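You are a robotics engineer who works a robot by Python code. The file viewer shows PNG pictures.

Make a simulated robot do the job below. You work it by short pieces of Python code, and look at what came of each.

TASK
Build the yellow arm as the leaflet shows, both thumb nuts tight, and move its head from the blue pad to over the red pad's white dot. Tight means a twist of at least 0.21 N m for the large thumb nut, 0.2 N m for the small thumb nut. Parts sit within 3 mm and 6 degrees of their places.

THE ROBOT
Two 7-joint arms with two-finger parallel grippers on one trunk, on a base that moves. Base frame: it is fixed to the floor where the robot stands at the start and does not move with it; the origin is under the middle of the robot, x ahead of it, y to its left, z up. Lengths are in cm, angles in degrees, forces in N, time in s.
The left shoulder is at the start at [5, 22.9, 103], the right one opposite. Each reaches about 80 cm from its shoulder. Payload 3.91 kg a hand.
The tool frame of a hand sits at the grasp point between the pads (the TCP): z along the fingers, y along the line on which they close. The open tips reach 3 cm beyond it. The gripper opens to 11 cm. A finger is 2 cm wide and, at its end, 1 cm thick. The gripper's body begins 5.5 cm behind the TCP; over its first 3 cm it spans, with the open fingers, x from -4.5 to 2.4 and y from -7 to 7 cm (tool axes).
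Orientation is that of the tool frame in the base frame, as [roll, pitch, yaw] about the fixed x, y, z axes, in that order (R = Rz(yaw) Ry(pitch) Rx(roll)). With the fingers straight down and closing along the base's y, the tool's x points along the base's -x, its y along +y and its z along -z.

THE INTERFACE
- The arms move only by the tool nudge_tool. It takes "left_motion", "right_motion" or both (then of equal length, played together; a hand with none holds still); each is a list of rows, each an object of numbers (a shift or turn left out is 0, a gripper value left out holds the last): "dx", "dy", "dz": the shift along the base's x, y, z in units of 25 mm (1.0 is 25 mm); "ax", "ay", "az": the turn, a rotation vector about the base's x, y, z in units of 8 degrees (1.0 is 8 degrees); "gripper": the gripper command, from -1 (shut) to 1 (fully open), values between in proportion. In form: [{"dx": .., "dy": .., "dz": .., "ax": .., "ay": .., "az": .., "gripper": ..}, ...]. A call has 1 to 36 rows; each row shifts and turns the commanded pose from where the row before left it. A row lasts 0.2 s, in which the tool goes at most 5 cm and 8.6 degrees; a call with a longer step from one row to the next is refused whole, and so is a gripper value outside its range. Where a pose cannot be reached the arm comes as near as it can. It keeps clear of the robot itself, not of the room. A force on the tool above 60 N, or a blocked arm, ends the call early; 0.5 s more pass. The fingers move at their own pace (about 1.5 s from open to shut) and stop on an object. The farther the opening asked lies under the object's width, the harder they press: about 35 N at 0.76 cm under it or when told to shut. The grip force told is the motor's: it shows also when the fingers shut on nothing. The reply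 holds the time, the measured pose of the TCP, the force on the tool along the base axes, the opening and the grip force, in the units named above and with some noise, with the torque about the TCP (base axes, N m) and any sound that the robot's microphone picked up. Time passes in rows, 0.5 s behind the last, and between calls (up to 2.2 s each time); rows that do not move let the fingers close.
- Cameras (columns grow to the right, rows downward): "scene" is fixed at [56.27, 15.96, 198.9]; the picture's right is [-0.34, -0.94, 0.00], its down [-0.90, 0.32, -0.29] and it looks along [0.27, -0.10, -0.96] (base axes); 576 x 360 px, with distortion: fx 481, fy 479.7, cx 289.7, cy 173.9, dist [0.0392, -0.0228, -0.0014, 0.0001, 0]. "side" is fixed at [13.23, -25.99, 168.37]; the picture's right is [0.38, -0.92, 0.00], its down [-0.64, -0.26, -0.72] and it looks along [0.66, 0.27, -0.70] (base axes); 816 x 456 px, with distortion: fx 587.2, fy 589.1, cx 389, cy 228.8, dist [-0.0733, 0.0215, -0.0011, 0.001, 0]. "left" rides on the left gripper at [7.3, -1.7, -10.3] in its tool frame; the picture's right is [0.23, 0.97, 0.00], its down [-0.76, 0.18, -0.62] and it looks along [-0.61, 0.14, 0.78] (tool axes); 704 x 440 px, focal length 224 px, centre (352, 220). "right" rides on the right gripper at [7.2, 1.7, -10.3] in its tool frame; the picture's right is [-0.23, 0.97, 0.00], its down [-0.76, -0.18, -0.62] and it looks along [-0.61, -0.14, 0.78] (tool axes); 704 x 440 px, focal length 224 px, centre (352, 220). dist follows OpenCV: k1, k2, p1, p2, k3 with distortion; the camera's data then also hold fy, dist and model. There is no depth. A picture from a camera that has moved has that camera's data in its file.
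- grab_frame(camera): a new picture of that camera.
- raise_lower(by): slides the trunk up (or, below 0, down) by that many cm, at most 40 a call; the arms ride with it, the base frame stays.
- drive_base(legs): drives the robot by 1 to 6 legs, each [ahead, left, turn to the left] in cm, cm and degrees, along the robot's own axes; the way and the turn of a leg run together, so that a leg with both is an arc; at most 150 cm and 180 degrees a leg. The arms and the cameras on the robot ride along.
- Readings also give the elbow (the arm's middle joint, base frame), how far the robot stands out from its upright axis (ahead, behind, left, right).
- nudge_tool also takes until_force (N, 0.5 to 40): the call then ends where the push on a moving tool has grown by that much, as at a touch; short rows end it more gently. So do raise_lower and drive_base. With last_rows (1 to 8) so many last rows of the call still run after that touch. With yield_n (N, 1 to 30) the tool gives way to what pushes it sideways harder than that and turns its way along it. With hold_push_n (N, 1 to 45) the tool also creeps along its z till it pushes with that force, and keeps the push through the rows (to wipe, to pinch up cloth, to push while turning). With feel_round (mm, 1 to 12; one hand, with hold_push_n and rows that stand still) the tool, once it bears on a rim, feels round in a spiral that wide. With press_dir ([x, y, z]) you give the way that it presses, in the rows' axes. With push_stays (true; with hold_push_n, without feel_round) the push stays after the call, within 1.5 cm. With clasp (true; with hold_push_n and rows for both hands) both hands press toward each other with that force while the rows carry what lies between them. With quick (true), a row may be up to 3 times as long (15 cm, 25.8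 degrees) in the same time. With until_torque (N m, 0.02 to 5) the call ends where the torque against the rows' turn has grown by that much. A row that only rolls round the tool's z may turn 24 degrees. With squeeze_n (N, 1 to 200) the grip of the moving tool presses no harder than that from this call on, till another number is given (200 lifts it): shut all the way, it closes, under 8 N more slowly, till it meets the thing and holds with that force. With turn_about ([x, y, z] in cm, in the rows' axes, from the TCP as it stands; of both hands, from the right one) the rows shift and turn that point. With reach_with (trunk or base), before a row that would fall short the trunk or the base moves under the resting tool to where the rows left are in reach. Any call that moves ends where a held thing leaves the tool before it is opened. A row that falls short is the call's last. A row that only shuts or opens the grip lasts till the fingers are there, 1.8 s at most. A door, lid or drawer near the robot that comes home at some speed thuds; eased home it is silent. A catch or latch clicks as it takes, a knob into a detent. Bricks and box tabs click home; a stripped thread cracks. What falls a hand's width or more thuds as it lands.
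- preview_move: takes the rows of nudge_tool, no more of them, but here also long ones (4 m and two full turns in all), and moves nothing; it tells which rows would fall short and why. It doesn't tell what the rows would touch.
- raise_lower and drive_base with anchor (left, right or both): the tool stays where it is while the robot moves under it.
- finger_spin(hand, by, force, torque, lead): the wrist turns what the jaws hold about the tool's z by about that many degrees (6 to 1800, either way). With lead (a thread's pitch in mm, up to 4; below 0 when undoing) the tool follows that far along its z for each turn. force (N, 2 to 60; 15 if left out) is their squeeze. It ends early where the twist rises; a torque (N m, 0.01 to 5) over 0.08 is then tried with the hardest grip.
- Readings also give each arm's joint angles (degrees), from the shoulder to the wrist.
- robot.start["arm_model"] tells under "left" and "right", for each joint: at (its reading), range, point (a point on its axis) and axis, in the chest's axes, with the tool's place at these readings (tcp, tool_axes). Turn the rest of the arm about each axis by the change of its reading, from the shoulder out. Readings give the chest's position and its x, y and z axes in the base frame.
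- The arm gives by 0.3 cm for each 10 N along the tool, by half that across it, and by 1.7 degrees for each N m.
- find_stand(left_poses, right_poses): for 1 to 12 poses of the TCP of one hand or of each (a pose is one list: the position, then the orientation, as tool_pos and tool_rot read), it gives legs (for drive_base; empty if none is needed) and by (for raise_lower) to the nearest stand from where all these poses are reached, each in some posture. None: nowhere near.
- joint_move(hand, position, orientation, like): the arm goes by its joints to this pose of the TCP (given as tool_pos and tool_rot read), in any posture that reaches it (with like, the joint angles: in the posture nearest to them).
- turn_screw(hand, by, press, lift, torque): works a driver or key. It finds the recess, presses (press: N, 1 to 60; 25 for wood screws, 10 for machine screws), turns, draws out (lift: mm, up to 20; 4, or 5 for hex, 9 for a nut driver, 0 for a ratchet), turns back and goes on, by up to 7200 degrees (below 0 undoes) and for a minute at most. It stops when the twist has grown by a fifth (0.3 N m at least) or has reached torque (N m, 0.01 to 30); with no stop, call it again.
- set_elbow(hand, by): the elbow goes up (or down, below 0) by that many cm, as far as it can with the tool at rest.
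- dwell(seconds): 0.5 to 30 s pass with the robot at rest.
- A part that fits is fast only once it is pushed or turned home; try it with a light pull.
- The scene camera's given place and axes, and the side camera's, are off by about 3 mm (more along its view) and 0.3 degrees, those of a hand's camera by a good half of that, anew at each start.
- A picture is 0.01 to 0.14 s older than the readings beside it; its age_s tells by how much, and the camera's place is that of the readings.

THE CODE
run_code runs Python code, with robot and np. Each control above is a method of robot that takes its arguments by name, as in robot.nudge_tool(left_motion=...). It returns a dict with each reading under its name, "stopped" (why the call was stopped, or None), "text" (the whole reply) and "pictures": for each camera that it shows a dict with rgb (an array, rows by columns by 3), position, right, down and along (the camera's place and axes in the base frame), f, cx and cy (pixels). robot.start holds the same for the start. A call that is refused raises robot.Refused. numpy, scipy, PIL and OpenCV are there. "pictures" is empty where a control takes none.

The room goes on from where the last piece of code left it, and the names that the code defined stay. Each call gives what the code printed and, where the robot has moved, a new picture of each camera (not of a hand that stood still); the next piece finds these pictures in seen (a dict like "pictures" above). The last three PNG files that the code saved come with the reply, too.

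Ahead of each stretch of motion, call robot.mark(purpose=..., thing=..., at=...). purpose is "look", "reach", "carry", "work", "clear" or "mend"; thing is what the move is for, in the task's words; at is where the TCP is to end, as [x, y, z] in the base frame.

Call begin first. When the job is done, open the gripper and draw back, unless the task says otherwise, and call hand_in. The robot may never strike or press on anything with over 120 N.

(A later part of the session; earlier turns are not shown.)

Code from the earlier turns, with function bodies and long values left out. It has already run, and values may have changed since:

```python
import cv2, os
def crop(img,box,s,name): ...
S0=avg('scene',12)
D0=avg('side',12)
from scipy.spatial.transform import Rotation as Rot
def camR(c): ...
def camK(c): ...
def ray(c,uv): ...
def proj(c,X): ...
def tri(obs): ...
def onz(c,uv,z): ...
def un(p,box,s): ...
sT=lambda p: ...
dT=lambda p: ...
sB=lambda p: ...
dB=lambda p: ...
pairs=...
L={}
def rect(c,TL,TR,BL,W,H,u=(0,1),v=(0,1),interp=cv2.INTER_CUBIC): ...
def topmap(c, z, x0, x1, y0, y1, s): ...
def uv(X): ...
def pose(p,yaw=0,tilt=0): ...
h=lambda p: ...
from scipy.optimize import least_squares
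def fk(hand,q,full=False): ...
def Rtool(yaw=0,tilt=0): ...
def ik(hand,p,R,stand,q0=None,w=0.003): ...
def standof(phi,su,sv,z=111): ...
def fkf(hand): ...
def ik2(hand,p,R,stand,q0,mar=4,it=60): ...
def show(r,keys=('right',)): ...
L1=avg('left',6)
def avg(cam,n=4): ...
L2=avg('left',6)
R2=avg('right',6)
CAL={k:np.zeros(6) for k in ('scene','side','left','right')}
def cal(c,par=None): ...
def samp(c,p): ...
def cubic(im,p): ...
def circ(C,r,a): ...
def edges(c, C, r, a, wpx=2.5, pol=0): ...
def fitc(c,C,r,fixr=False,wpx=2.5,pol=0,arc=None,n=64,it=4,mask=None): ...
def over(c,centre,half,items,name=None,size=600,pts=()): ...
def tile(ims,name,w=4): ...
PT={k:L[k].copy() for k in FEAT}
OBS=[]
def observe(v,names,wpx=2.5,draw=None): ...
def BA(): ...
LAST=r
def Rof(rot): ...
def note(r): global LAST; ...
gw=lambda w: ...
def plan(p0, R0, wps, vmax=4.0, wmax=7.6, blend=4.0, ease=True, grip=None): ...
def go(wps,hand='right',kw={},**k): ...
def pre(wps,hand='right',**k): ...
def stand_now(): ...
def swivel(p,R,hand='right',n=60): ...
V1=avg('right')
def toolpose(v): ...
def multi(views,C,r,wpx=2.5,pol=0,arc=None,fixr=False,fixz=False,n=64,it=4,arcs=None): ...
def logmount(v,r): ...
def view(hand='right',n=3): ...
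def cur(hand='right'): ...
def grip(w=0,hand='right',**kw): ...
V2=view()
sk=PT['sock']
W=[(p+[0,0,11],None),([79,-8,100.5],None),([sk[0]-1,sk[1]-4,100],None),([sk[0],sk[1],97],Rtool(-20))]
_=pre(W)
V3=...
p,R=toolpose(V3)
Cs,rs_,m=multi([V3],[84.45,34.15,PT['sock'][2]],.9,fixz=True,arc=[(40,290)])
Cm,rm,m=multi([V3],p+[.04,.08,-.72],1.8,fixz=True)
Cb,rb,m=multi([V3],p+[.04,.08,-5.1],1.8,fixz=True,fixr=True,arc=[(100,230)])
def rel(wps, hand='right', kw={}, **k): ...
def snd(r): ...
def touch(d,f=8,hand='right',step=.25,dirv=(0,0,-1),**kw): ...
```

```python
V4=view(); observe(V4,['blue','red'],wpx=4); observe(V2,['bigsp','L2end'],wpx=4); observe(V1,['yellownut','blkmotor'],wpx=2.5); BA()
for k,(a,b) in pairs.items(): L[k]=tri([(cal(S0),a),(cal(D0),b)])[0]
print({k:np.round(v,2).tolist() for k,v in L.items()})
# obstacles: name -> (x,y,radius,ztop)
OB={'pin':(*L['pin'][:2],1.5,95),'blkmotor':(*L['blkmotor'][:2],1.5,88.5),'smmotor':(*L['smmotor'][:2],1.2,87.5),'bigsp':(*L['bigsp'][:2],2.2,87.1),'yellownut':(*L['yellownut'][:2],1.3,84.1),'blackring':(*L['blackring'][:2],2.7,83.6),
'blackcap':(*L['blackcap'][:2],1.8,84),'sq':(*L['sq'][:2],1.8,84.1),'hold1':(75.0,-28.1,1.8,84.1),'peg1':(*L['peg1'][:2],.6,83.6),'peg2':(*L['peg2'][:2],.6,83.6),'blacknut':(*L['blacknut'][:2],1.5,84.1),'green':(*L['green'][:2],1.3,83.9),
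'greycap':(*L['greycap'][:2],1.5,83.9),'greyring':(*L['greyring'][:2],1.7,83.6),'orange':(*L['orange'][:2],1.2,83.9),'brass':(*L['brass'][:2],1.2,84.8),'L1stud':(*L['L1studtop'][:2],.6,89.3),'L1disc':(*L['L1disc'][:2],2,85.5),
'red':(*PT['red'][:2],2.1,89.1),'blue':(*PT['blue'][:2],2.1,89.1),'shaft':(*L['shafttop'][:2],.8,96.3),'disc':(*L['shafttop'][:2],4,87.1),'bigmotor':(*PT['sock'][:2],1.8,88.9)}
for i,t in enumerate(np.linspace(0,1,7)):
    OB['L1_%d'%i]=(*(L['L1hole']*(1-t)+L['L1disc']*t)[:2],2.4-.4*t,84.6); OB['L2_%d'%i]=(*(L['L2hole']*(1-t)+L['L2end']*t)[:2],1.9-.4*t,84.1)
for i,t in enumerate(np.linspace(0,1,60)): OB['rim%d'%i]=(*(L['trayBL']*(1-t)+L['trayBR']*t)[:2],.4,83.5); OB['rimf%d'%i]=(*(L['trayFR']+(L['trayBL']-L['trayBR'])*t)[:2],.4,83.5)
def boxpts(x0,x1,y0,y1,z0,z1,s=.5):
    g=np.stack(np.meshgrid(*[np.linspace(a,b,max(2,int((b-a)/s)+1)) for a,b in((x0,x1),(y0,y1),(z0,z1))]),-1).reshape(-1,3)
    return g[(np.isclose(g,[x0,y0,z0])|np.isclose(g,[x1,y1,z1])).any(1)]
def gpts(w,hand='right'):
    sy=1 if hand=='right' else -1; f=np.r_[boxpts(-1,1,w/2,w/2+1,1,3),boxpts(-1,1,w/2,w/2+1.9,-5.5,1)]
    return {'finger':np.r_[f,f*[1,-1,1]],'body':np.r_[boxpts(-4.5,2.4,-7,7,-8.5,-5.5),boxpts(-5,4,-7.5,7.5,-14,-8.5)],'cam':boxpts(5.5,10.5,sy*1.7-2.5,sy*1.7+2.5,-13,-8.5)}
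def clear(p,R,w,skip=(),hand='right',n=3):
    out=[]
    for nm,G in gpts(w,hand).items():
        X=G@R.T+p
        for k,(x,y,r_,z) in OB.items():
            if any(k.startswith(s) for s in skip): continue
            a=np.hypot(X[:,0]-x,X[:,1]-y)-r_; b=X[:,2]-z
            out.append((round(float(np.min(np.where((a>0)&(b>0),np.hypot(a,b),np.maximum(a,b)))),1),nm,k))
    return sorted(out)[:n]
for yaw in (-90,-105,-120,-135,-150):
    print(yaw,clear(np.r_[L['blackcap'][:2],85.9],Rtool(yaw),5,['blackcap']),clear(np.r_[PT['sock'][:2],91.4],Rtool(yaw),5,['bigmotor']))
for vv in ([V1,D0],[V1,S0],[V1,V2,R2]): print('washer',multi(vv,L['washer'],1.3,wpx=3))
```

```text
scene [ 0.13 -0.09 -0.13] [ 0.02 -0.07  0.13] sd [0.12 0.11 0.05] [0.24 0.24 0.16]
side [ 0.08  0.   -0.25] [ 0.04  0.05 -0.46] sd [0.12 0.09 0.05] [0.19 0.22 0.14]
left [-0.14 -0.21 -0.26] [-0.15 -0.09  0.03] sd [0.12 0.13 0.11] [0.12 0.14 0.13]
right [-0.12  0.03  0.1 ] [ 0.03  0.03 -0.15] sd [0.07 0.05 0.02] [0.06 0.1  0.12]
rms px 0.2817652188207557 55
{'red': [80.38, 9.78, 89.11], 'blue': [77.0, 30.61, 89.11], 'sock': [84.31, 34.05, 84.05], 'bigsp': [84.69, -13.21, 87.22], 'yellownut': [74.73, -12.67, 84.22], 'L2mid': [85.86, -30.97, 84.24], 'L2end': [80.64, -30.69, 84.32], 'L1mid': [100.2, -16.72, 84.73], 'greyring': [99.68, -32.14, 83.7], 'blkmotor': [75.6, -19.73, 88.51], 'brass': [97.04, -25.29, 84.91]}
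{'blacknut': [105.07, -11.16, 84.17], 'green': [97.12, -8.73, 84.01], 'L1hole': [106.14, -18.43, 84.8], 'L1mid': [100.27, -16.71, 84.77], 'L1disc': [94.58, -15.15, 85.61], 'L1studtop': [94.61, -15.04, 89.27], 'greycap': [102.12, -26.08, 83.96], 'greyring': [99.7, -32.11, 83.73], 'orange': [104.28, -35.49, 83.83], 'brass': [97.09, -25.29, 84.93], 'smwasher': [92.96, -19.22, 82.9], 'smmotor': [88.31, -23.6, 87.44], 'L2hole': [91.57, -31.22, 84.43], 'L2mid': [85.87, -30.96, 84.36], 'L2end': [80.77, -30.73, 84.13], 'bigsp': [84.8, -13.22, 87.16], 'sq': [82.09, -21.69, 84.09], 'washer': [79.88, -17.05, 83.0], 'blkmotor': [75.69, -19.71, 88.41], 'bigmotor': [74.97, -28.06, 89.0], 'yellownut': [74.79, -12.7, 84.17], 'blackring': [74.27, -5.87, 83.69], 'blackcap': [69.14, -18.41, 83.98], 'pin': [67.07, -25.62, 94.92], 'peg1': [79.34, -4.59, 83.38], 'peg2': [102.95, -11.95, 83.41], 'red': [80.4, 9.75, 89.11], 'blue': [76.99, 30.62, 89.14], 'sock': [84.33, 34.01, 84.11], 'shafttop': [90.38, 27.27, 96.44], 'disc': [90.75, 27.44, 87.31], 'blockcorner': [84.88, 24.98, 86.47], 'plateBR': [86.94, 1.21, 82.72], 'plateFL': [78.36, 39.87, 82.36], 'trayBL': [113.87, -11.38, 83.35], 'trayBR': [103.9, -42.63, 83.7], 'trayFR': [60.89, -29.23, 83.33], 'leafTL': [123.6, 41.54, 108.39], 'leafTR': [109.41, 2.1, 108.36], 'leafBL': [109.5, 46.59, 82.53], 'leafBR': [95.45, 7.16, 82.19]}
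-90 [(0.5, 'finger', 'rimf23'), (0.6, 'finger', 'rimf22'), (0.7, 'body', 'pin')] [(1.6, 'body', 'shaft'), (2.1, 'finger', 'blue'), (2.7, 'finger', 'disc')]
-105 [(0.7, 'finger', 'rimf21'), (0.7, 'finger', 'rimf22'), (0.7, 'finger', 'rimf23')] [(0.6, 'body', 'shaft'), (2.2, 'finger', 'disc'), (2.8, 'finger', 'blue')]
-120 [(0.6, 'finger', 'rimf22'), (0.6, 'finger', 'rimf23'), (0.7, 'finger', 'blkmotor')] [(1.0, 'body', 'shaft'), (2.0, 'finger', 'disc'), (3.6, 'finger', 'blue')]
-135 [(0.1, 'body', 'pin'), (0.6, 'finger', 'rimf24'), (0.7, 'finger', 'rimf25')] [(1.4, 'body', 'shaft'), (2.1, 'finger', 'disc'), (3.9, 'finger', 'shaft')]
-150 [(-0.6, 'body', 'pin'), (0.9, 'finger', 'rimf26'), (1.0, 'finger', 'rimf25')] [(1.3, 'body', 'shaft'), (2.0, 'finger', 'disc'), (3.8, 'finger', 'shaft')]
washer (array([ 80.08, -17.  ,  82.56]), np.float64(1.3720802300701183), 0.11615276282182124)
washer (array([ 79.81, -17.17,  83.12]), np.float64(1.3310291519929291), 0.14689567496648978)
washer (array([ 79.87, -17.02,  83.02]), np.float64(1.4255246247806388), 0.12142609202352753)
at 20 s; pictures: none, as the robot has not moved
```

```python
def cal(c,par=None,own=None):
    par=np.array(CAL[c['cam']] if par is None else par,float)+(c.get('own',0) if own is None else own)
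    R=camR(c); q=dict(c); Rn=cv2.Rodrigues(par[:3].copy())[0]@R
    q['right'],q['down'],q['along']=Rn; q['position']=np.array(c['position'])+R.T@par[3:6]
    if c['cam'] in('left','right'): q['cx']=c['cx']-.5; q['cy']=c['cy']-.5
    return q
def BA(sp=.04,sr=.0008,verbose=True):
    cams=list(CAL); ks=list(PT); groups={}
    for v,k,p in OBS: groups.setdefault(id(v),(v,[],[])); groups[id(v)][1].append(ks.index(k)); groups[id(v)][2].append(p)
    G=list(groups.values()); hv=[i for i,g in enumerate(G) if g[0]['cam'] in('left','right')]; nP=24+3*len(ks)
    x0=np.r_[np.concatenate([CAL[c] for c in cams]),np.concatenate([PT[k] for k in ks]),np.zeros(6*len(hv))]
    sig={'scene':[.005]*3+[.3,.3,.6],'side':[.005]*3+[.3,.3,.6],'left':[.003]*3+[.17]*3,'right':[.003]*3+[.17]*3}
    def f(x):
        X=x[24:nP].reshape(-1,3); O=x[nP:].reshape(-1,6); out=[]
        for i,(v,ii,pp) in enumerate(G):
            j=cams.index(v['cam']); e=((proj(cal(v,x[6*j:6*j+6],O[hv.index(i)] if i in hv else 0),X[ii])-np.array(pp))/.15).ravel(); out.append(e/(1+(e/3)**2)**.35)
        out+= [x[6*j:6*j+6]/sig[c] for j,c in enumerate(cams)]+[(x[24:nP]-x0[24:nP])/5,(O/([sr]*3+[sp]*3)).ravel()]
        return np.concatenate(out)
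    s=least_squares(f,x0,x_scale='jac'); sd=np.sqrt(np.diag(np.linalg.inv(s.jac.T@s.jac)))
    for j,c in enumerate(cams): CAL[c]=s.x[6*j:6*j+6]
    for j,k in enumerate(ks): PT[k]=s.x[24+3*j:27+3*j]
    for n_,i in enumerate(hv): G[i][0]['own']=s.x[nP+6*n_:nP+6*n_+6]
    res=[(round(float(np.linalg.norm(proj(cal(v),PT[k])[0]-p)),2),v['cam'],v.get('clock'),k) for v,k,p in OBS]
    if verbose:
        for j,c in enumerate(cams): print(c,np.degrees(CAL[c][:3]),CAL[c][3:],'sd',np.degrees(sd[6*j:6*j+3]),sd[6*j+3:6*j+6])
        print('own rms',np.degrees(s.x[nP:].reshape(-1,6)[:,:3].std(0)),s.x[nP:].reshape(-1,6)[:,3:].std(0))
        print('med',np.median([a[0] for a in res]),sorted(res,key=lambda a:-a[0])[:5]); print({k:np.round(v,2).tolist() for k,v in PT.items()})
    return res
res=BA(); OBS[:]=[o for o,a in zip(OBS,res) if a[0]<.6]; _=BA()
for k,(a,b) in pairs.items(): L[k]=tri([(cal(S0),a),(cal(D0),b)])[0]
for vv in ([V1,D0],[V1,S0],[V1,R2,S0,D0]): print('washer',multi(vv,L['washer'],1.35,wpx=3))
print('blackcap',L['blackcap'],multi([S0,D0,R2],L['blackcap'],1.8,arcs=[[(-110,50)],[(-70,90)],[(-120,30)]],fixr=True))
```

```text
scene [ 0.14 -0.06 -0.13] [ 0.03 -0.07  0.15] sd [0.12 0.11 0.05] [0.22 0.23 0.15]
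side [ 0.09  0.   -0.25] [-0.03  0.01 -0.4 ] sd [0.11 0.08 0.05] [0.16 0.2  0.13]
left [-0.04 -0.08 -0.21] [ 0.03 -0.14  0.05] sd [0.11 0.12 0.09] [0.11 0.12 0.13]
right [ 0.01 -0.01  0.09] [ 0.05 -0.05 -0.19] sd [0.08 0.06 0.04] [0.07 0.1  0.11]
own rms [0.01 0.03 0.02] [0.02 0.01 0.03]
med 0.06 [(0.39, 'right', None, 'blkmotor'), (0.21, 'scene', None, 'blkmotor'), (0.19, 'scene', None, 'yellownut'), (0.14, 'right', None, 'L1mid'), (0.14, 'right', None, 'L2end')]
{'red': [80.38, 9.82, 89.11], 'blue': [76.99, 30.66, 89.12], 'sock': [84.32, 34.11, 84.05], 'bigsp': [84.71, -13.17, 87.14], 'yellownut': [74.71, -12.59, 84.28], 'L2mid': [85.85, -30.87, 84.29], 'L2end': [80.66, -30.64, 84.27], 'L1mid': [100.18, -16.65, 84.75], 'greyring': [99.66, -32.06, 83.72], 'blkmotor': [75.58, -19.63, 88.56], 'brass': [97.03, -25.22, 84.92]}
scene [ 0.14 -0.06 -0.13] [ 0.03 -0.07  0.15] sd [0.12 0.11 0.05] [0.22 0.23 0.15]
side [ 0.09  0.   -0.25] [-0.03  0.01 -0.4 ] sd [0.11 0.08 0.05] [0.16 0.2  0.13]
left [-0.04 -0.08 -0.21] [ 0.03 -0.14  0.05] sd [0.11 0.12 0.09] [0.11 0.12 0.13]
right [ 0.01 -0.01  0.09] [ 0.05 -0.05 -0.19] sd [0.08 0.06 0.04] [0.07 0.1  0.11]
own rms [0.01 0.03 0.02] [0.02 0.01 0.03]
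med 0.06 [(0.39, 'right', None, 'blkmotor'), (0.21, 'scene', None, 'blkmotor'), (0.19, 'scene', None, 'yellownut'), (0.14, 'right', None, 'L1mid'), (0.14, 'right', None, 'L2end')]
{'red': [80.38, 9.82, 89.12], 'blue': [76.99, 30.66, 89.12], 'sock': [84.32, 34.11, 84.05], 'bigsp': [84.71, -13.17, 87.14], 'yellownut': [74.71, -12.59, 84.28], 'L2mid': [85.85, -30.87, 84.29], 'L2end': [80.66, -30.64, 84.27], 'L1mid': [100.18, -16.65, 84.75], 'greyring': [99.65, -32.06, 83.72], 'blkmotor': [75.58, -19.63, 88.56], 'brass': [97.03, -25.21, 84.92]}
washer (array([ 80.06, -16.91,  82.65]), np.float64(1.3686986424961578), 0.11983198295344416)
washer (array([ 79.79, -17.08,  83.21]), np.float64(1.3291359503815412), 0.1383235378454467)
washer (array([ 79.88, -17.02,  83.04]), np.float64(1.3456813237485), 0.167116991176049)
blackcap [ 69.14 -18.34  83.99] (array([ 69.09, -18.34,  83.96]), np.float64(1.7999998410814027), 0.14051310210912415)
at 20 s; pictures: none, as the robot has not moved
```

```python
def pathclear(p0,R0,wps,w,skip=(),hand='right',**k):
    rows=plan(p0,R0,wps,**k); p=np.array(p0,float); R=R0; worst=[]
    for i,ro in enumerate(rows):
        for s_ in range(2):
            p=p+np.array([ro['dx'],ro['dy'],ro['dz']])*1.25; R=Rot.from_rotvec(np.radians([ro['ax'],ro['ay'],ro['az']])*4).as_matrix()@R
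            worst.append(clear(p,R,w,skip,hand,1)[0]+(i,))
    return sorted(worst)[:2]
def safe_go(wps,w,skip=(),hand='right',minc=.4,**k):
    p,R=cur(hand); pc=pathclear(p,R,wps,w,skip,hand,**k); t=robot.preview_move(**{hand+'_motion':plan(p,R,wps,**k)})['text']; print(pc,t)
    assert pc[0][0]>=minc and 'every row' in t
    rows=plan(p,R,wps,**k); r=note(robot.nudge_tool(**{hand+'_motion':rows})); show(r,(hand,)); snd(r); return r
bc=np.array([69.11,-18.34,83.98])
robot.mark(purpose='clear',thing='large grey motor',at=[84.4,34.1,96])
r=grip(5.0)
p,R=cur()
robot.mark(purpose='reach',thing='black cap (step 2)',at=[69.1,-18.3,86.1])
r=safe_go([(p+[0,0,8],R),([78,14,98],None),([bc[0]+1,bc[1]+4,96],Rtool(-112)),([bc[0],bc[1],91.5],None)],5,['bigmotor'])
V5=view(); crop(V5['rgb'],(100,0,604,300),3,'a.png')
```

```text
t=20.7 stopped=None | right pos=[84.42, 34.08, 89.16] rot=[179.9, 0.1, 160.0] F=[-1.0, -0.1, 0.5] M=[0.03, 0.0, 0.03] w=5.03 g=0.2 q=[85.9, 22.1, -85.8, 73.2, -94.5, 91.3, -78.8] el=[77.77, 5.02, 107.58]
[(1.6, 'finger', 'blkmotor', 17), (1.7, 'finger', 'blkmotor', 17)] every row is in reach
t=24.7 stopped=None | right pos=[69.04, -18.18, 91.55] rot=[-179.9, -0.2, 68.4] F=[-0.6, 0.4, -0.5] M=[0.0, -0.01, 0.02] w=5.03 g=0.1 q=[91.3, 133.3, -87.2, 134.6, -87.9, 93.2, -36.7] el=[42.23, -32.29, 108.95]
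at 25 s; pictures: scene, right, side, a.png
```

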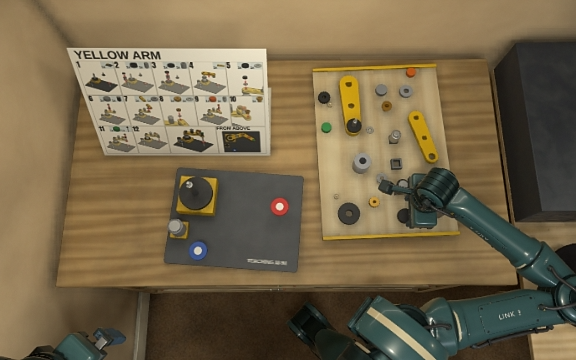

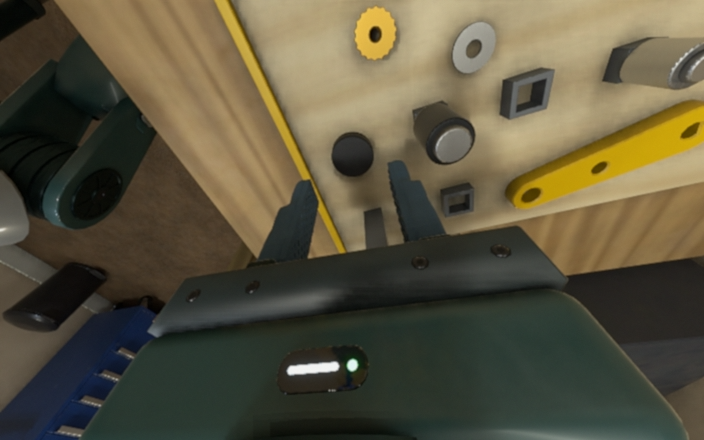

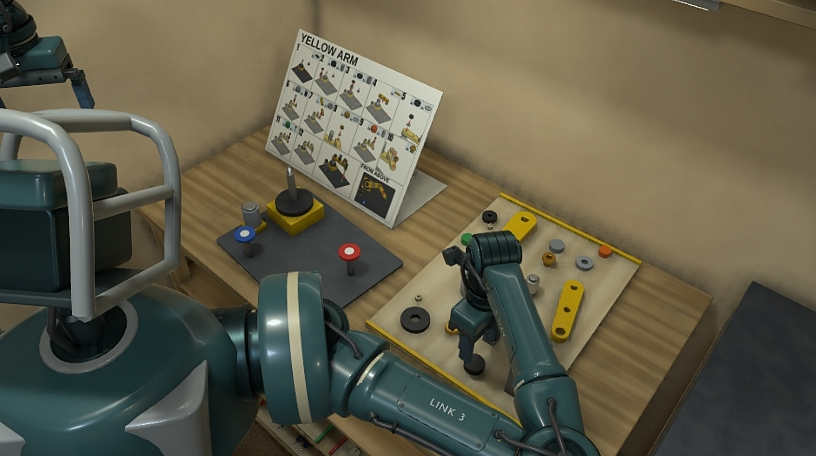

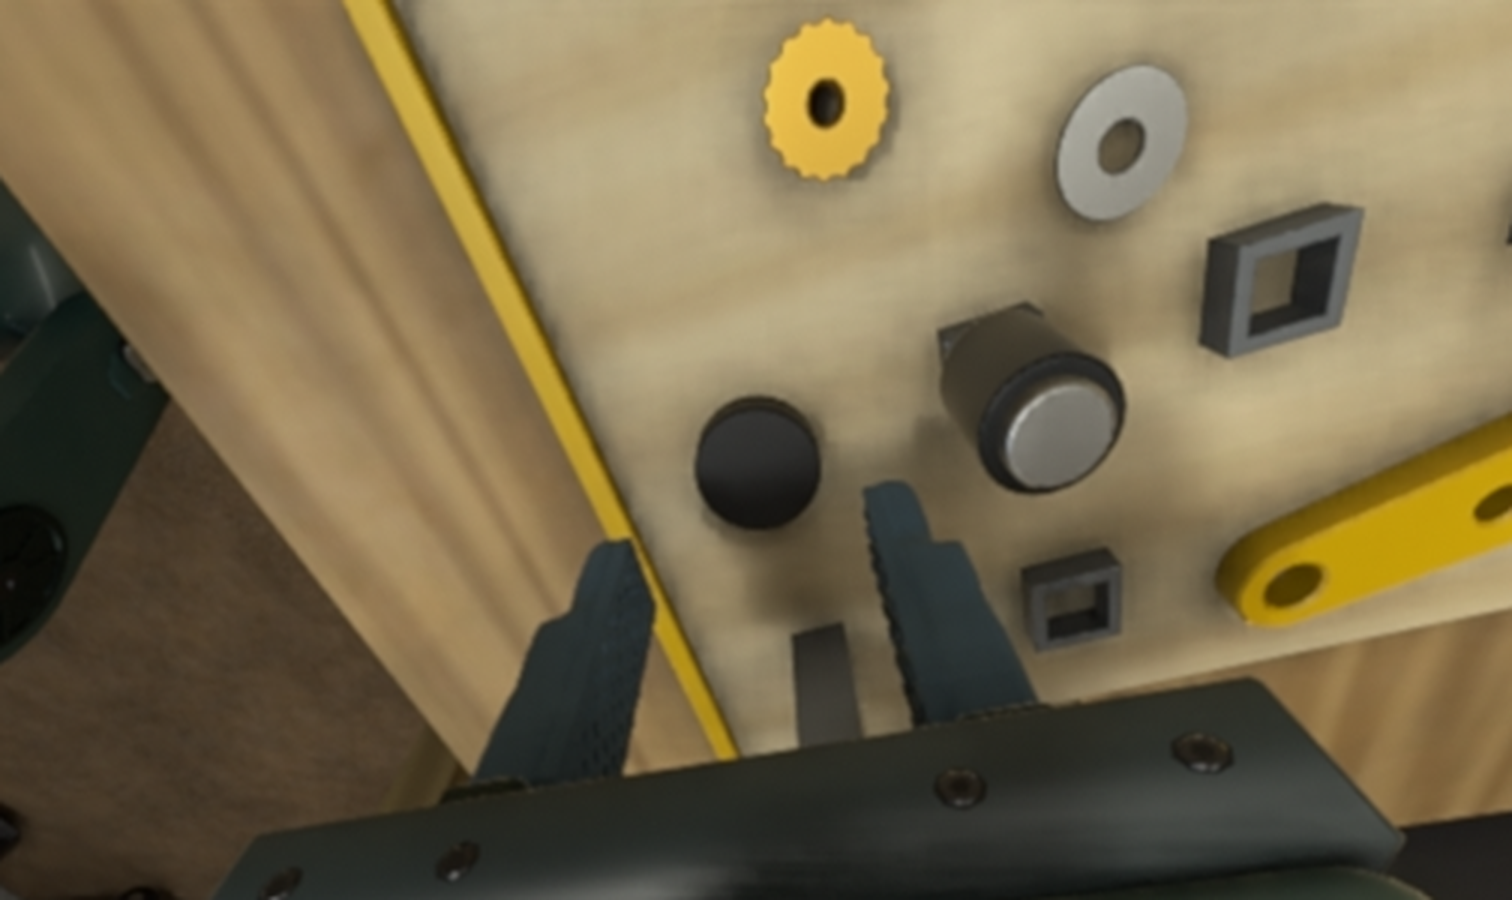

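```python
OBS[:]=[o for o in OBS if not(o[1]=='blkmotor' and o[0]['cam']=='right')]
observe(V5,['yellownut','L2mid','L2end'],wpx=3,draw='b.png'); _=BA()
print('washer',multi([V1,V5],L['washer'],1.35,wpx=4),multi([V1,V5],L['washer'],.45,wpx=3))
c5=cal(V5); b3=lambda p:un(p,(100,0),3)
print('sq bottom corners',tri([(c5,b3((1201,340))),(cal(V1),h((852,303)))]), [onz(c5,b3((1201,340)),z) for z in (82.7,82.9)],tri([(c5,b3((1226,357))),(cal(V1),h((858,311)))]))
Cc,rc,m=multi([V5,S0,D0],bc,1.8,arcs=[[(150,390)],[(-110,50)],[(-70,90)]],wpx=3); print(Cc,rc,m)
for zb in (82.8,83.0): print(multi([V5],[Cc[0],Cc[1],zb],rc,arc=[(20,130)],fixz=True,fixr=True))
over(c5,Cc,4,[(Cc,rc),(np.r_[Cc[:2],82.9],rc)],'a.png',700)
print(cur()[0])
```

```text
yellownut True [ 0.05 -0.01  0.  ] 0.38 1.0
L2mid True [ 0.06 -0.08  0.  ] 0.55 1.0
L2end True [ 0.05 -0.07  0.  ] 0.8 1.0
scene [ 0.13 -0.09 -0.16] [-0.01 -0.07  0.17] sd [0.11 0.1  0.05] [0.22 0.23 0.15]
side [ 0.05 -0.02 -0.23] [-0.05  0.09 -0.38] sd [0.11 0.08 0.05] [0.16 0.21 0.13]
left [-0.04 -0.07 -0.2 ] [ 0.01 -0.14  0.05] sd [0.11 0.12 0.09] [0.1  0.12 0.13]
right [-0.02  0.02  0.1 ] [ 0.05 -0.01 -0.18] sd [0.06 0.05 0.04] [0.04 0.09 0.1 ]
own rms [0.01 0.03 0.02] [0.02 0.01 0.03]
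med 0.05 [(0.18, 'side', None, 'yellownut'), (0.14, 'scene', None, 'L2end'), (0.14, 'right', None, 'blue'), (0.14, 'right', None, 'L1mid'), (0.12, 'scene', None, 'yellownut')]
{'red': [80.39, 9.79, 89.13], 'blue': [77.01, 30.64, 89.12], 'sock': [84.35, 34.07, 84.05], 'bigsp': [84.72, -13.2, 87.17], 'yellownut': [74.73, -12.61, 84.3], 'L2mid': [85.83, -30.88, 84.36], 'L2end': [80.64, -30.65, 84.33], 'L1mid': [100.16, -16.67, 84.8], 'greyring': [99.63, -32.07, 83.79], 'blkmotor': [75.6, -19.63, 88.52], 'brass': [97.02, -25.23, 84.97]}
washer (array([ 79.88, -17.06,  83.05]), np.float64(1.3545822678008368), 0.07318528322024101) (array([ 79.89, -17.06,  83.03]), np.float64(0.5125417954653179), 0.07647224272912871)
sq bottom corners (array([ 80.47, -22.4 ,  82.86]), [0.01995962059681112, 0.019959620596811053]) [array([ 80.55, -22.49,  82.7 ]), array([ 80.48, -22.39,  82.9 ])] (array([ 80.33, -22.4 ,  84.25]), [0.05977045601377703, 0.059770456013768763])
[ 69.1  -18.36  84.1 ] 1.7604797377227561 0.0791187347541851
(array([ 69.05, -18.4 ,  82.8 ]), np.float64(1.7604804683698654), 0.041560124774460305)
(array([ 69.09, -18.35,  83.  ]), np.float64(1.7604794863102184), 0.038857132542174364)
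[ 69.08 -18.26  91.55]
at 25 s; pictures: b.png, a.png
```

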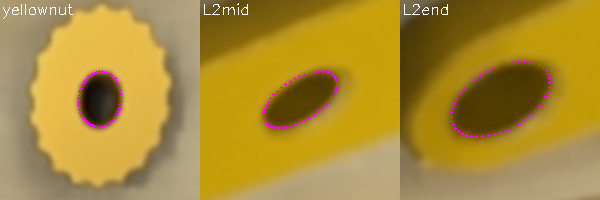

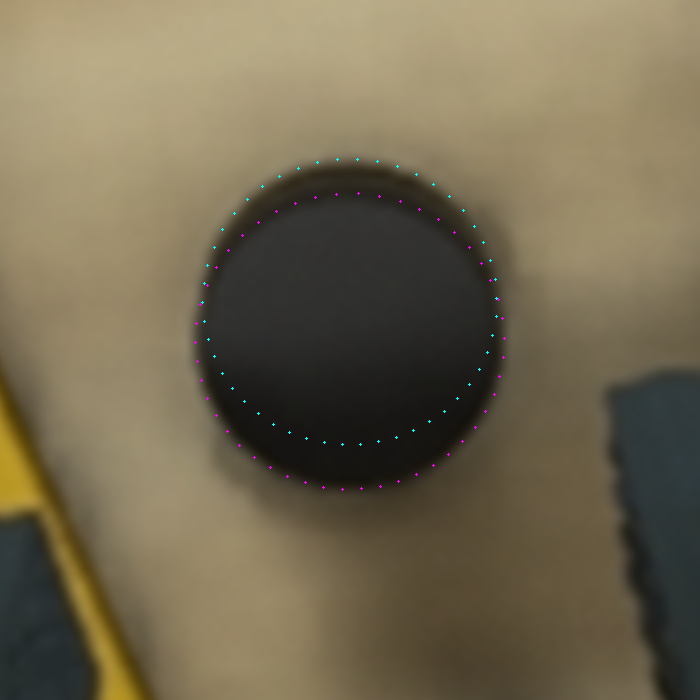

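```python
r=go([([69.10,-18.36,86.1],Rtool(-112))],vmax=2.5)
r=grip(0); V6=view(); p6,R6=toolpose(V6); print(p6)
Cc,rc,m=multi([V6],[69.1,-18.36,84.1],1.78,fixz=True); print(Cc,rc,m,R6.T@(Cc-p6)); capin=R6.T@(Cc-p6)
over(cal(V6),Cc,4,[(Cc,rc),(np.r_[Cc[:2],82.9],rc)],'a.png',600)
assert 3.2<r['right_width']<3.7
del OB['blackcap']
robot.mark(purpose='carry',thing='black cap onto the large motor',at=[84.35,34.07,91.6])
sk=PT['sock']
r=safe_go([(p6+[0,1,9],R6),([77,14,97],None),([sk[0]-1,sk[1]-2,97],None),([sk[0],sk[1],96],Rtool(-112))],3.6)
V7=view(); crop(V7['rgb'],(200,30,500,270),4,'b.png')
```

```text
t=26.0 stopped=None | right pos=[69.05, -18.35, 86.02] rot=[-179.9, -0.1, 68.0] F=[-0.3, 0.3, 0.1] M=[0.01, 0.0, -0.01] w=5.03 g=0.1 q=[89.0, 132.7, -99.6, 133.9, -96.6, 82.1, -35.9] el=[42.91, -32.39, 109.37]
t=26.7 stopped=None | right pos=[69.04, -18.34, 86.01] rot=[-179.9, 0.0, 68.0] F=[1.0, -0.5, 0.2] M=[-0.01, 0.01, 0.0] w=3.51 g=35.2 q=[89.0, 132.7, -99.6, 133.9, -96.6, 82.1, -35.9] el=[42.91, -32.39, 109.37]
[ 69.16 -18.21  86.13]
[ 69.09 -18.24  84.1 ] 1.7511020376012665 0.11332649511448896 [-0.06 -0.05  2.03]
[(1.4, 'body', 'pin', 0), (1.5, 'finger', 'blkmotor', 0)] every row is in reach
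t=30.8 stopped=None | right pos=[84.1, 34.01, 95.76] rot=[-179.9, 0.0, 68.0] F=[-0.6, 0.3, -0.7] M=[-0.01, 0.01, 0.03] w=3.51 g=34.9 q=[89.5, 21.7, -79.7, 73.3, -93.3, 99.6, 13.8] el=[77.75, 5.17, 110.15]
at 31 s; pictures: scene, right, side, a.png, b.png
```

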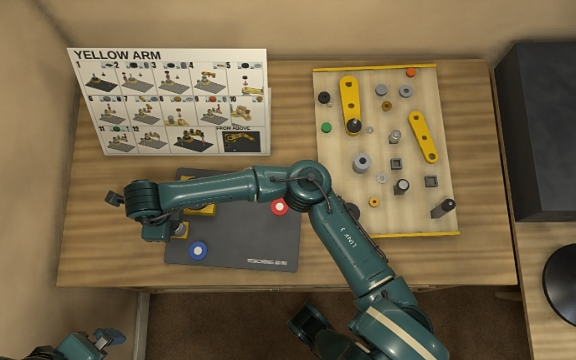

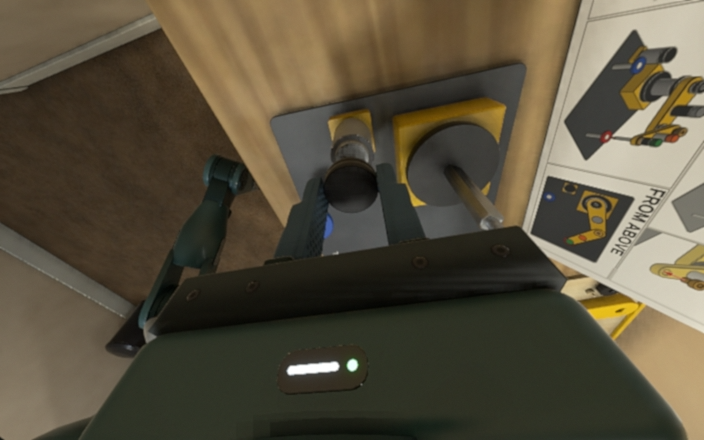

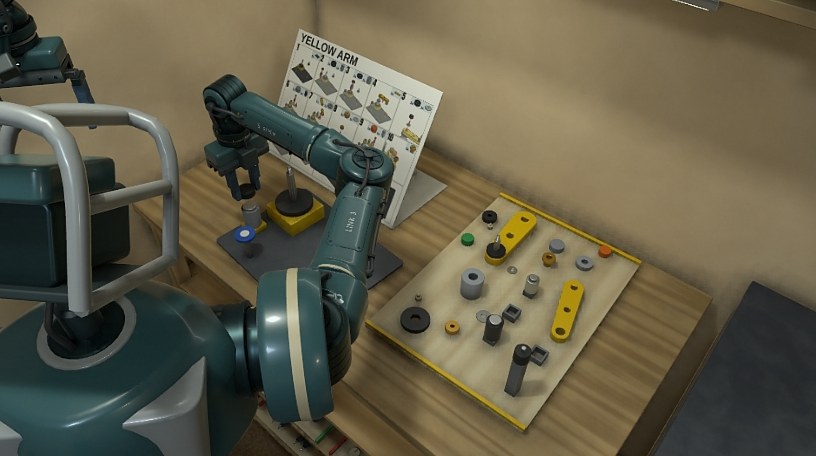

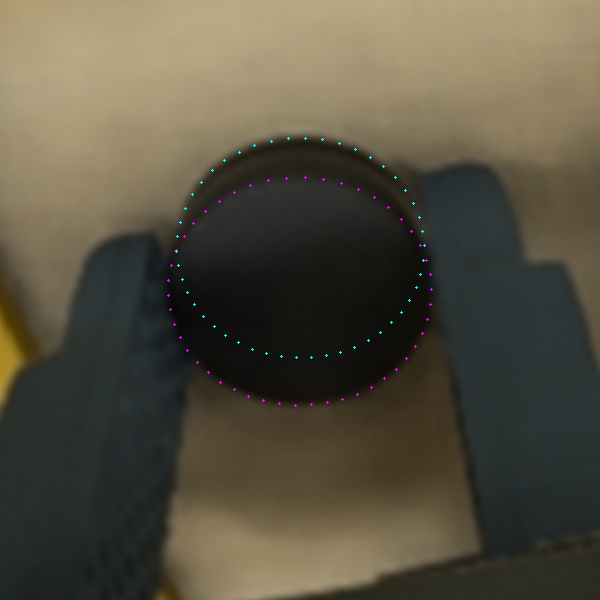

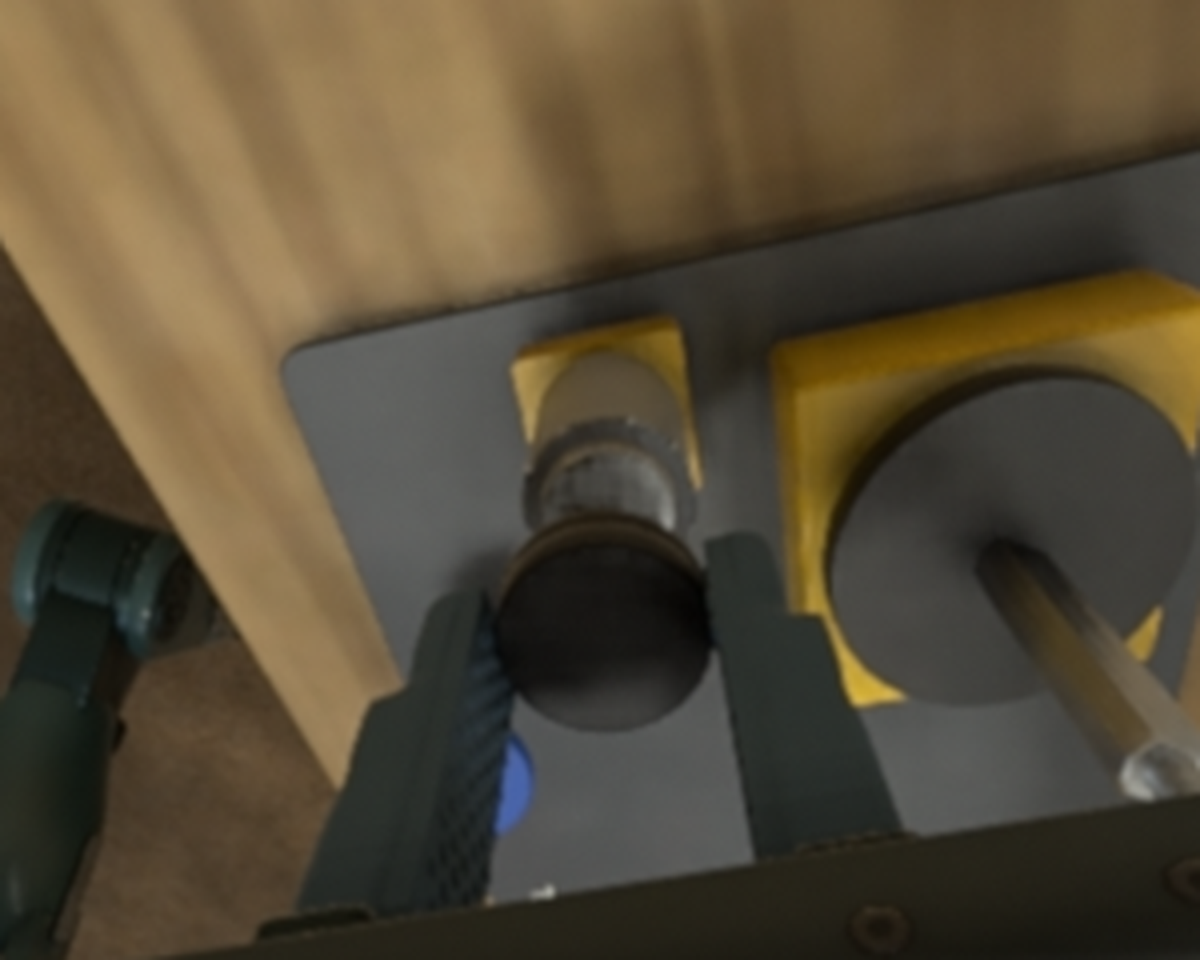

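```python
p,R=toolpose(V7); print(p)
Cc,rc,m=multi([V7],p+R@capin,1.76,fixz=True,fixr=True,arc=[(200,310)]); print('cap',Cc,rc,m,R.T@(Cc-p))
Cc2,rc2,m=multi([V7],p+R@capin-[0,0,1.15],1.76,fixz=True,fixr=True,arc=[(10,130)]); print('cap bottom',Cc2,rc2,m,R.T@(Cc2-p))
Cm,rm,m=multi([V7],[84.35,34.07,88.42],1.8,fixz=True,arc=[(-50,180)],wpx=2); print('motor',Cm,rm,m)
Cb,rb,m=multi([V7],[84.35,34.07,84.05],1.8,fixz=True,fixr=True,arc=[(0,140)],wpx=2); print('motor bottom',Cb,rb,m)
Cd,rd,m=multi([V7,L2,L1],L['disc'],4,wpx=3); print('disc',Cd,rd,m)
a=over(cal(V7),Cm,4,[(Cc,rc),(Cm,rm),(Cb,rb),(Cc2,rc2)],size=700); b=over(cal(V7),Cd+[0,0,3],7,[(Cd,rd),(Cd,.8),(np.r_[Cd[:2],94.2],.8)],size=700); tile([a,b],'a.png')
```

```text
[84.15 34.07 95.75]
cap [84.06 34.05 93.72] 1.7599988044015633 0.08624521448496736 [-0.06 -0.07  2.03]
cap bottom [84.1  34.07 92.57] 1.7600008665253872 0.11624720210057612 [-0.02 -0.04  3.18]
motor [84.21 34.11 88.42] 1.7921080835989187 0.16968366153287498
motor bottom [84.28 34.2  84.05] 1.7999990285057117 0.0764503184171311
disc [90.67 27.47 87.47] 3.998189330510742 0.1518121777284119
at 31 s; pictures: a.png
```

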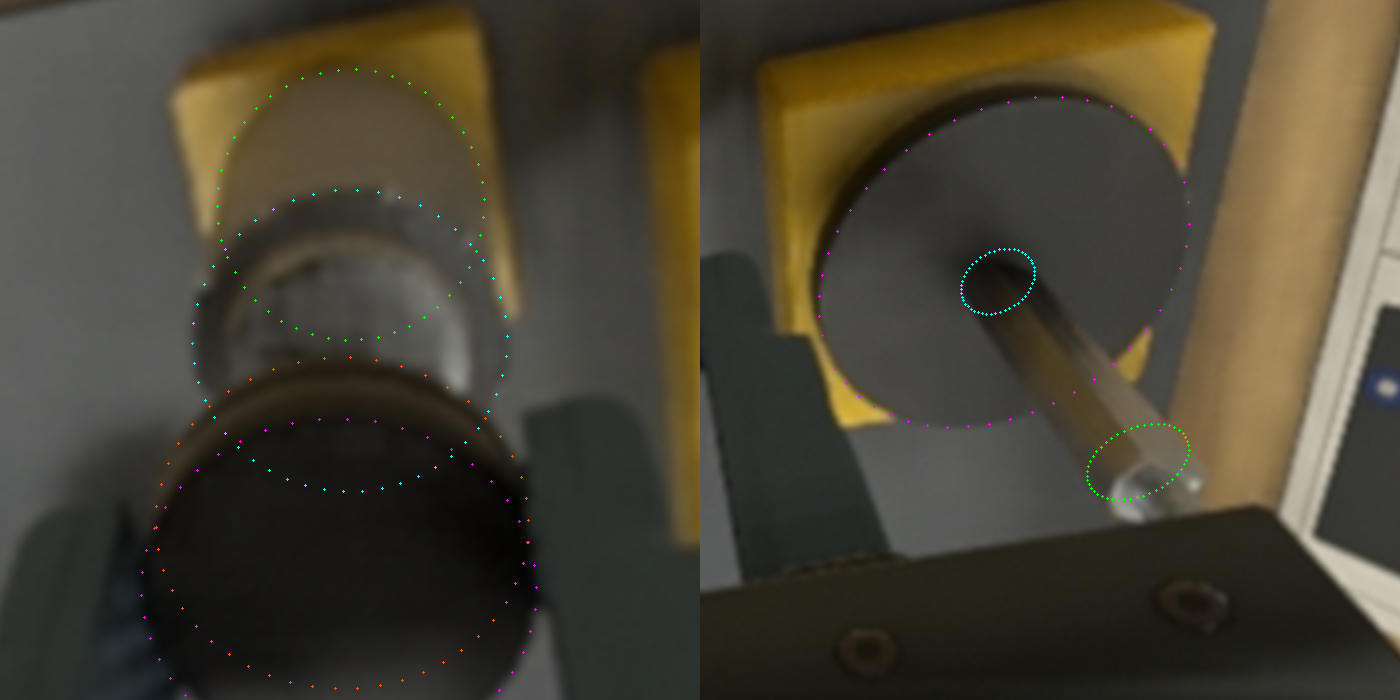

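```python
r=rel([[.15,.07,-3.2]],vmax=2.5)
r=touch(1.8,10,step=.2)
```

```text
t=31.8 stopped=None | right pos=[84.22, 34.04, 92.65] rot=[-179.9, -0.1, 68.0] F=[0.3, -0.1, -0.2] M=[0.01, -0.03, -0.02] w=3.51 g=35.2 q=[86.7, 21.8, -81.0, 73.4, -95.1, 96.5, 13.5] el=[77.85, 5.01, 108.35]
t=33.9 stopped=stopped in row 8 (right hand): the force on the tool changed by as much as was asked; the commanded pose now lies on the row's line, as far along as the tool got | right pos=[84.12, 34.05, 91.96] rot=[-179.9, -0.1, 68.0] F=[-2.0, 0.0, 4.1] M=[0.02, -0.03, 0.01] w=3.51 g=34.9 q=[86.2, 21.8, -81.2, 73.3, -95.4, 95.9, 13.3] el=[77.78, 4.85, 108.23]
   >> heard: snap
   >> stopped in row 8 (right hand): the force on the tool changed by as much as was asked; the commanded pose now lies on the row's line, as far along as the tool got
at 34 s; pictures: scene, right, side
```

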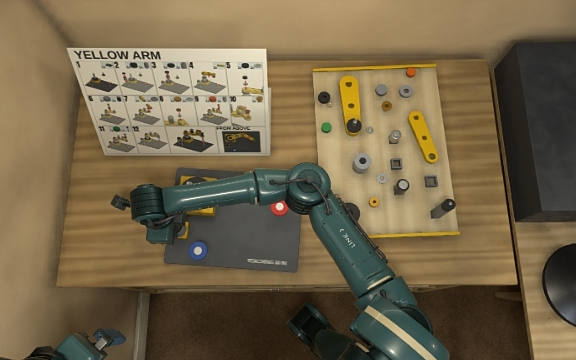

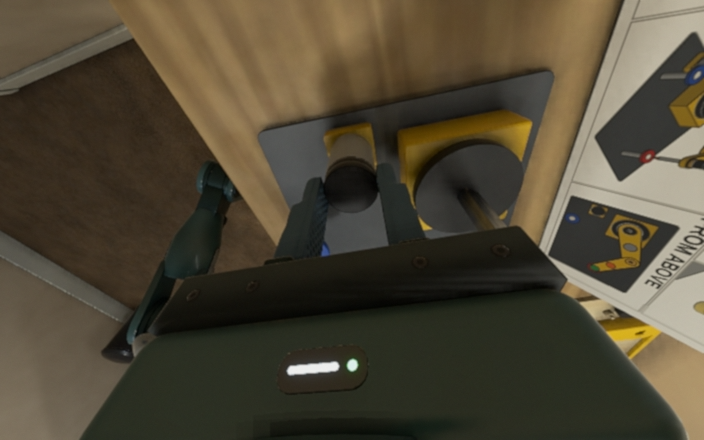

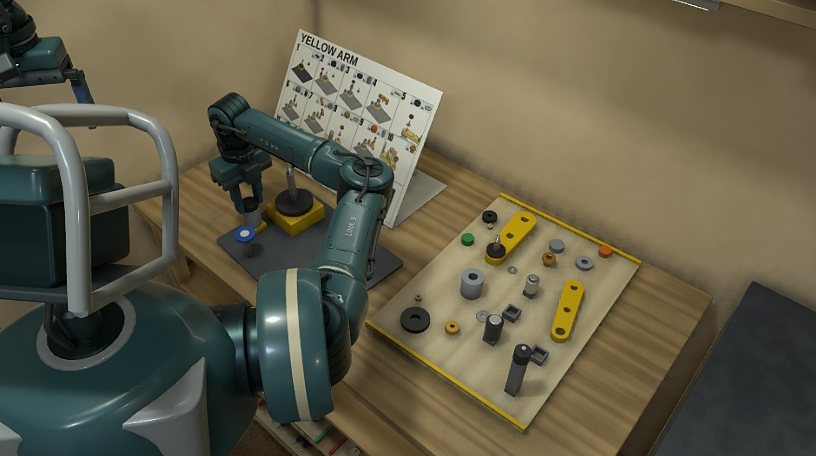

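```python
r=touch(0.9,14,step=.15)
print(cur()[0])
D1=avg('side',3); over(cal(D1),[84.3,34.1,88],6,[([84.3,34.1,88.4],1.8),([84.3,34.1,88.85],1.8)],'a.png',700)
```

```text
t=35.9 stopped=stopped in row 6 (right hand): the force on the tool changed by as much as was asked; the commanded pose now lies on the row's line, as far along as the tool got | right pos=[84.12, 34.05, 91.96] rot=[-179.9, -0.1, 68.0] F=[-3.2, 0.5, 3.5] M=[0.0, 0.0, -0.03] w=3.51 g=35.1 q=[86.2, 21.8, -81.2, 73.2, -95.4, 95.9, 13.3] el=[77.78, 4.85, 108.23]
   >> stopped in row 6 (right hand): the force on the tool changed by as much as was asked; the commanded pose now lies on the row's line, as far along as the tool got
[84.36 34.07 91.96]
at 36 s; pictures: scene, side, a.png
```

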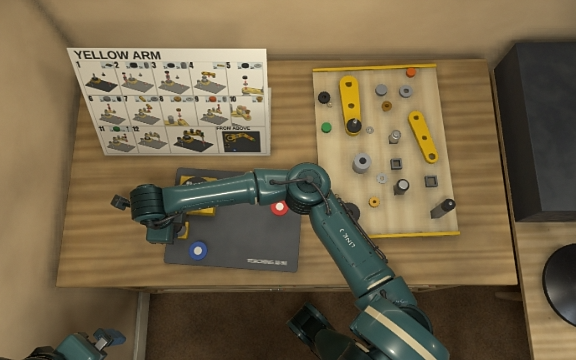

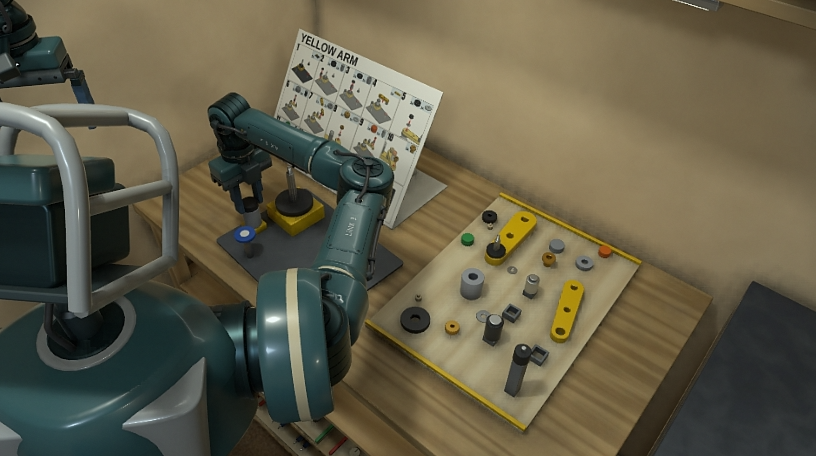

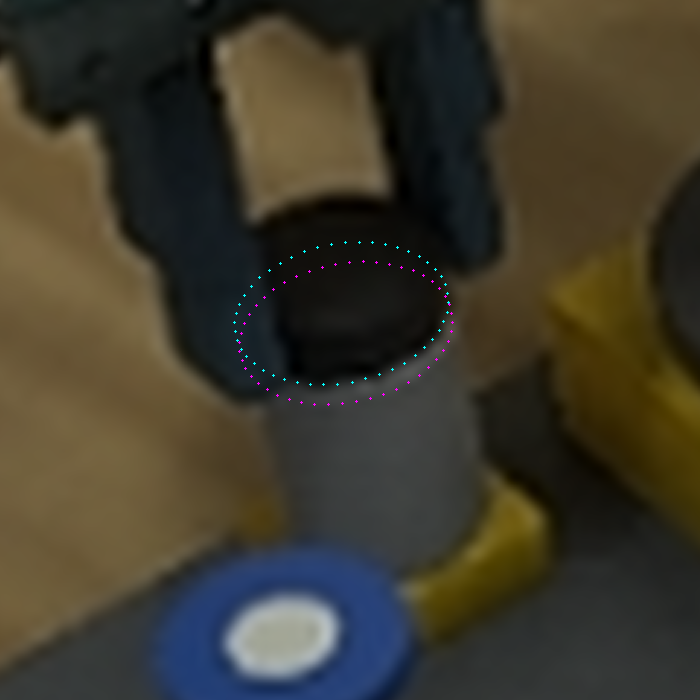

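```python
OB['bigmotor']=(84.33,34.08,1.8,90.0); SH=np.array([90.67,27.47,96.4]); OB['shaft']=(*SH[:2],.8,96.45); OB['disc']=(*SH[:2],4,87.45)
def cur(hand='right'):
    p,R=toolpose(view(hand,1)); p2=np.array(LAST[hand+'_tool_pos']); R2_=Rof(LAST[hand+'_tool_rot'])
    return (p+p2)/2,Rot.from_matrix([R,R2_]).mean().as_matrix()
robot.mark(purpose='clear',thing='black cap',at=[84.3,34.1,100])
r=grip(5.8)
p,R=cur(); sp=PT['bigsp']
robot.mark(purpose='reach',thing='tall grey spacer (step 3)',at=[float(sp[0]),float(sp[1]),88.2])
r=safe_go([(p+[-.5,0,5.5],R),([81,22,97.5],None),([sp[0],sp[1]+3,96],None),([sp[0],sp[1],92.5],Rtool(-112))],5.8,['bigmotor'],blend=3)
V8=view(); observe(V8,['bigsp','yellownut','L2mid','L2end','L1mid'],wpx=3,draw='b.png'); _=BA(); crop(V8['rgb'],(100,0,704,300),2.5,'a.png')
```

```text
t=36.7 stopped=None | right pos=[84.46, 34.12, 91.9] rot=[-179.8, 0.0, 68.0] F=[-0.1, 0.3, -0.1] M=[0.02, -0.02, -0.04] w=5.81 g=0.0 q=[86.1, 21.9, -81.2, 73.2, -95.5, 95.8, 13.2] el=[77.89, 4.89, 107.99]
[(2.0, 'body', 'shaft', 0), (2.4, 'finger', 'shaft', 2)] every row is in reach
t=40.3 stopped=None | right pos=[84.63, -13.37, 92.71] rot=[180.0, 0.2, 67.8] F=[0.3, -0.1, 0.3] M=[0.01, 0.01, -0.01] w=5.81 g=0.0 q=[77.3, 100.8, -75.0, 108.1, -87.1, 91.8, -29.9] el=[60.0, -29.87, 110.74]
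bigsp True [0.09 0.12 0.  ] 0.85 0.88
yellownut True [0.08 0.11 0.  ] 0.34 0.81
L2mid False [-0.05 -0.18  0.  ] 0.6 0.3
L2end False [0.33 0.26 0.  ] 0.55 0.48
L1mid True [0.04 0.11 0.  ] 0.71 0.98
scene [ 0.12 -0.09 -0.15] [-0.04 -0.06  0.15] sd [0.11 0.1  0.05] [0.22 0.22 0.14]
side [ 0.05 -0.02 -0.24] [-0.05  0.07 -0.4 ] sd [0.11 0.08 0.05] [0.16 0.21 0.13]
left [-0.03 -0.08 -0.2 ] [-0.   -0.13  0.06] sd [0.11 0.12 0.09] [0.09 0.12 0.13]
right [-0.02  0.02  0.11] [ 0.07  0.   -0.16] sd [0.06 0.05 0.04] [0.03 0.08 0.1 ]
own rms [0.01 0.03 0.02] [0.02 0.02 0.03]
med 0.05 [(0.17, 'side', None, 'yellownut'), (0.15, 'scene', None, 'L2end'), (0.15, 'right', None, 'blue'), (0.14, 'right', None, 'bigsp'), (0.13, 'scene', None, 'yellownut')]
{'red': [80.42, 9.81, 89.12], 'blue': [77.03, 30.66, 89.12], 'sock': [84.37, 34.1, 84.05], 'bigsp': [84.77, -13.18, 87.13], 'yellownut': [74.76, -12.6, 84.28], 'L2mid': [85.87, -30.88, 84.34], 'L2end': [80.69, -30.65, 84.3], 'L1mid': [100.21, -16.66, 84.78], 'greyring': [99.68, -32.07, 83.76], 'blkmotor': [75.64, -19.62, 88.5], 'brass': [97.07, -25.23, 84.94]}
at 40 s; pictures: scene, right, side, b.png, a.png
```

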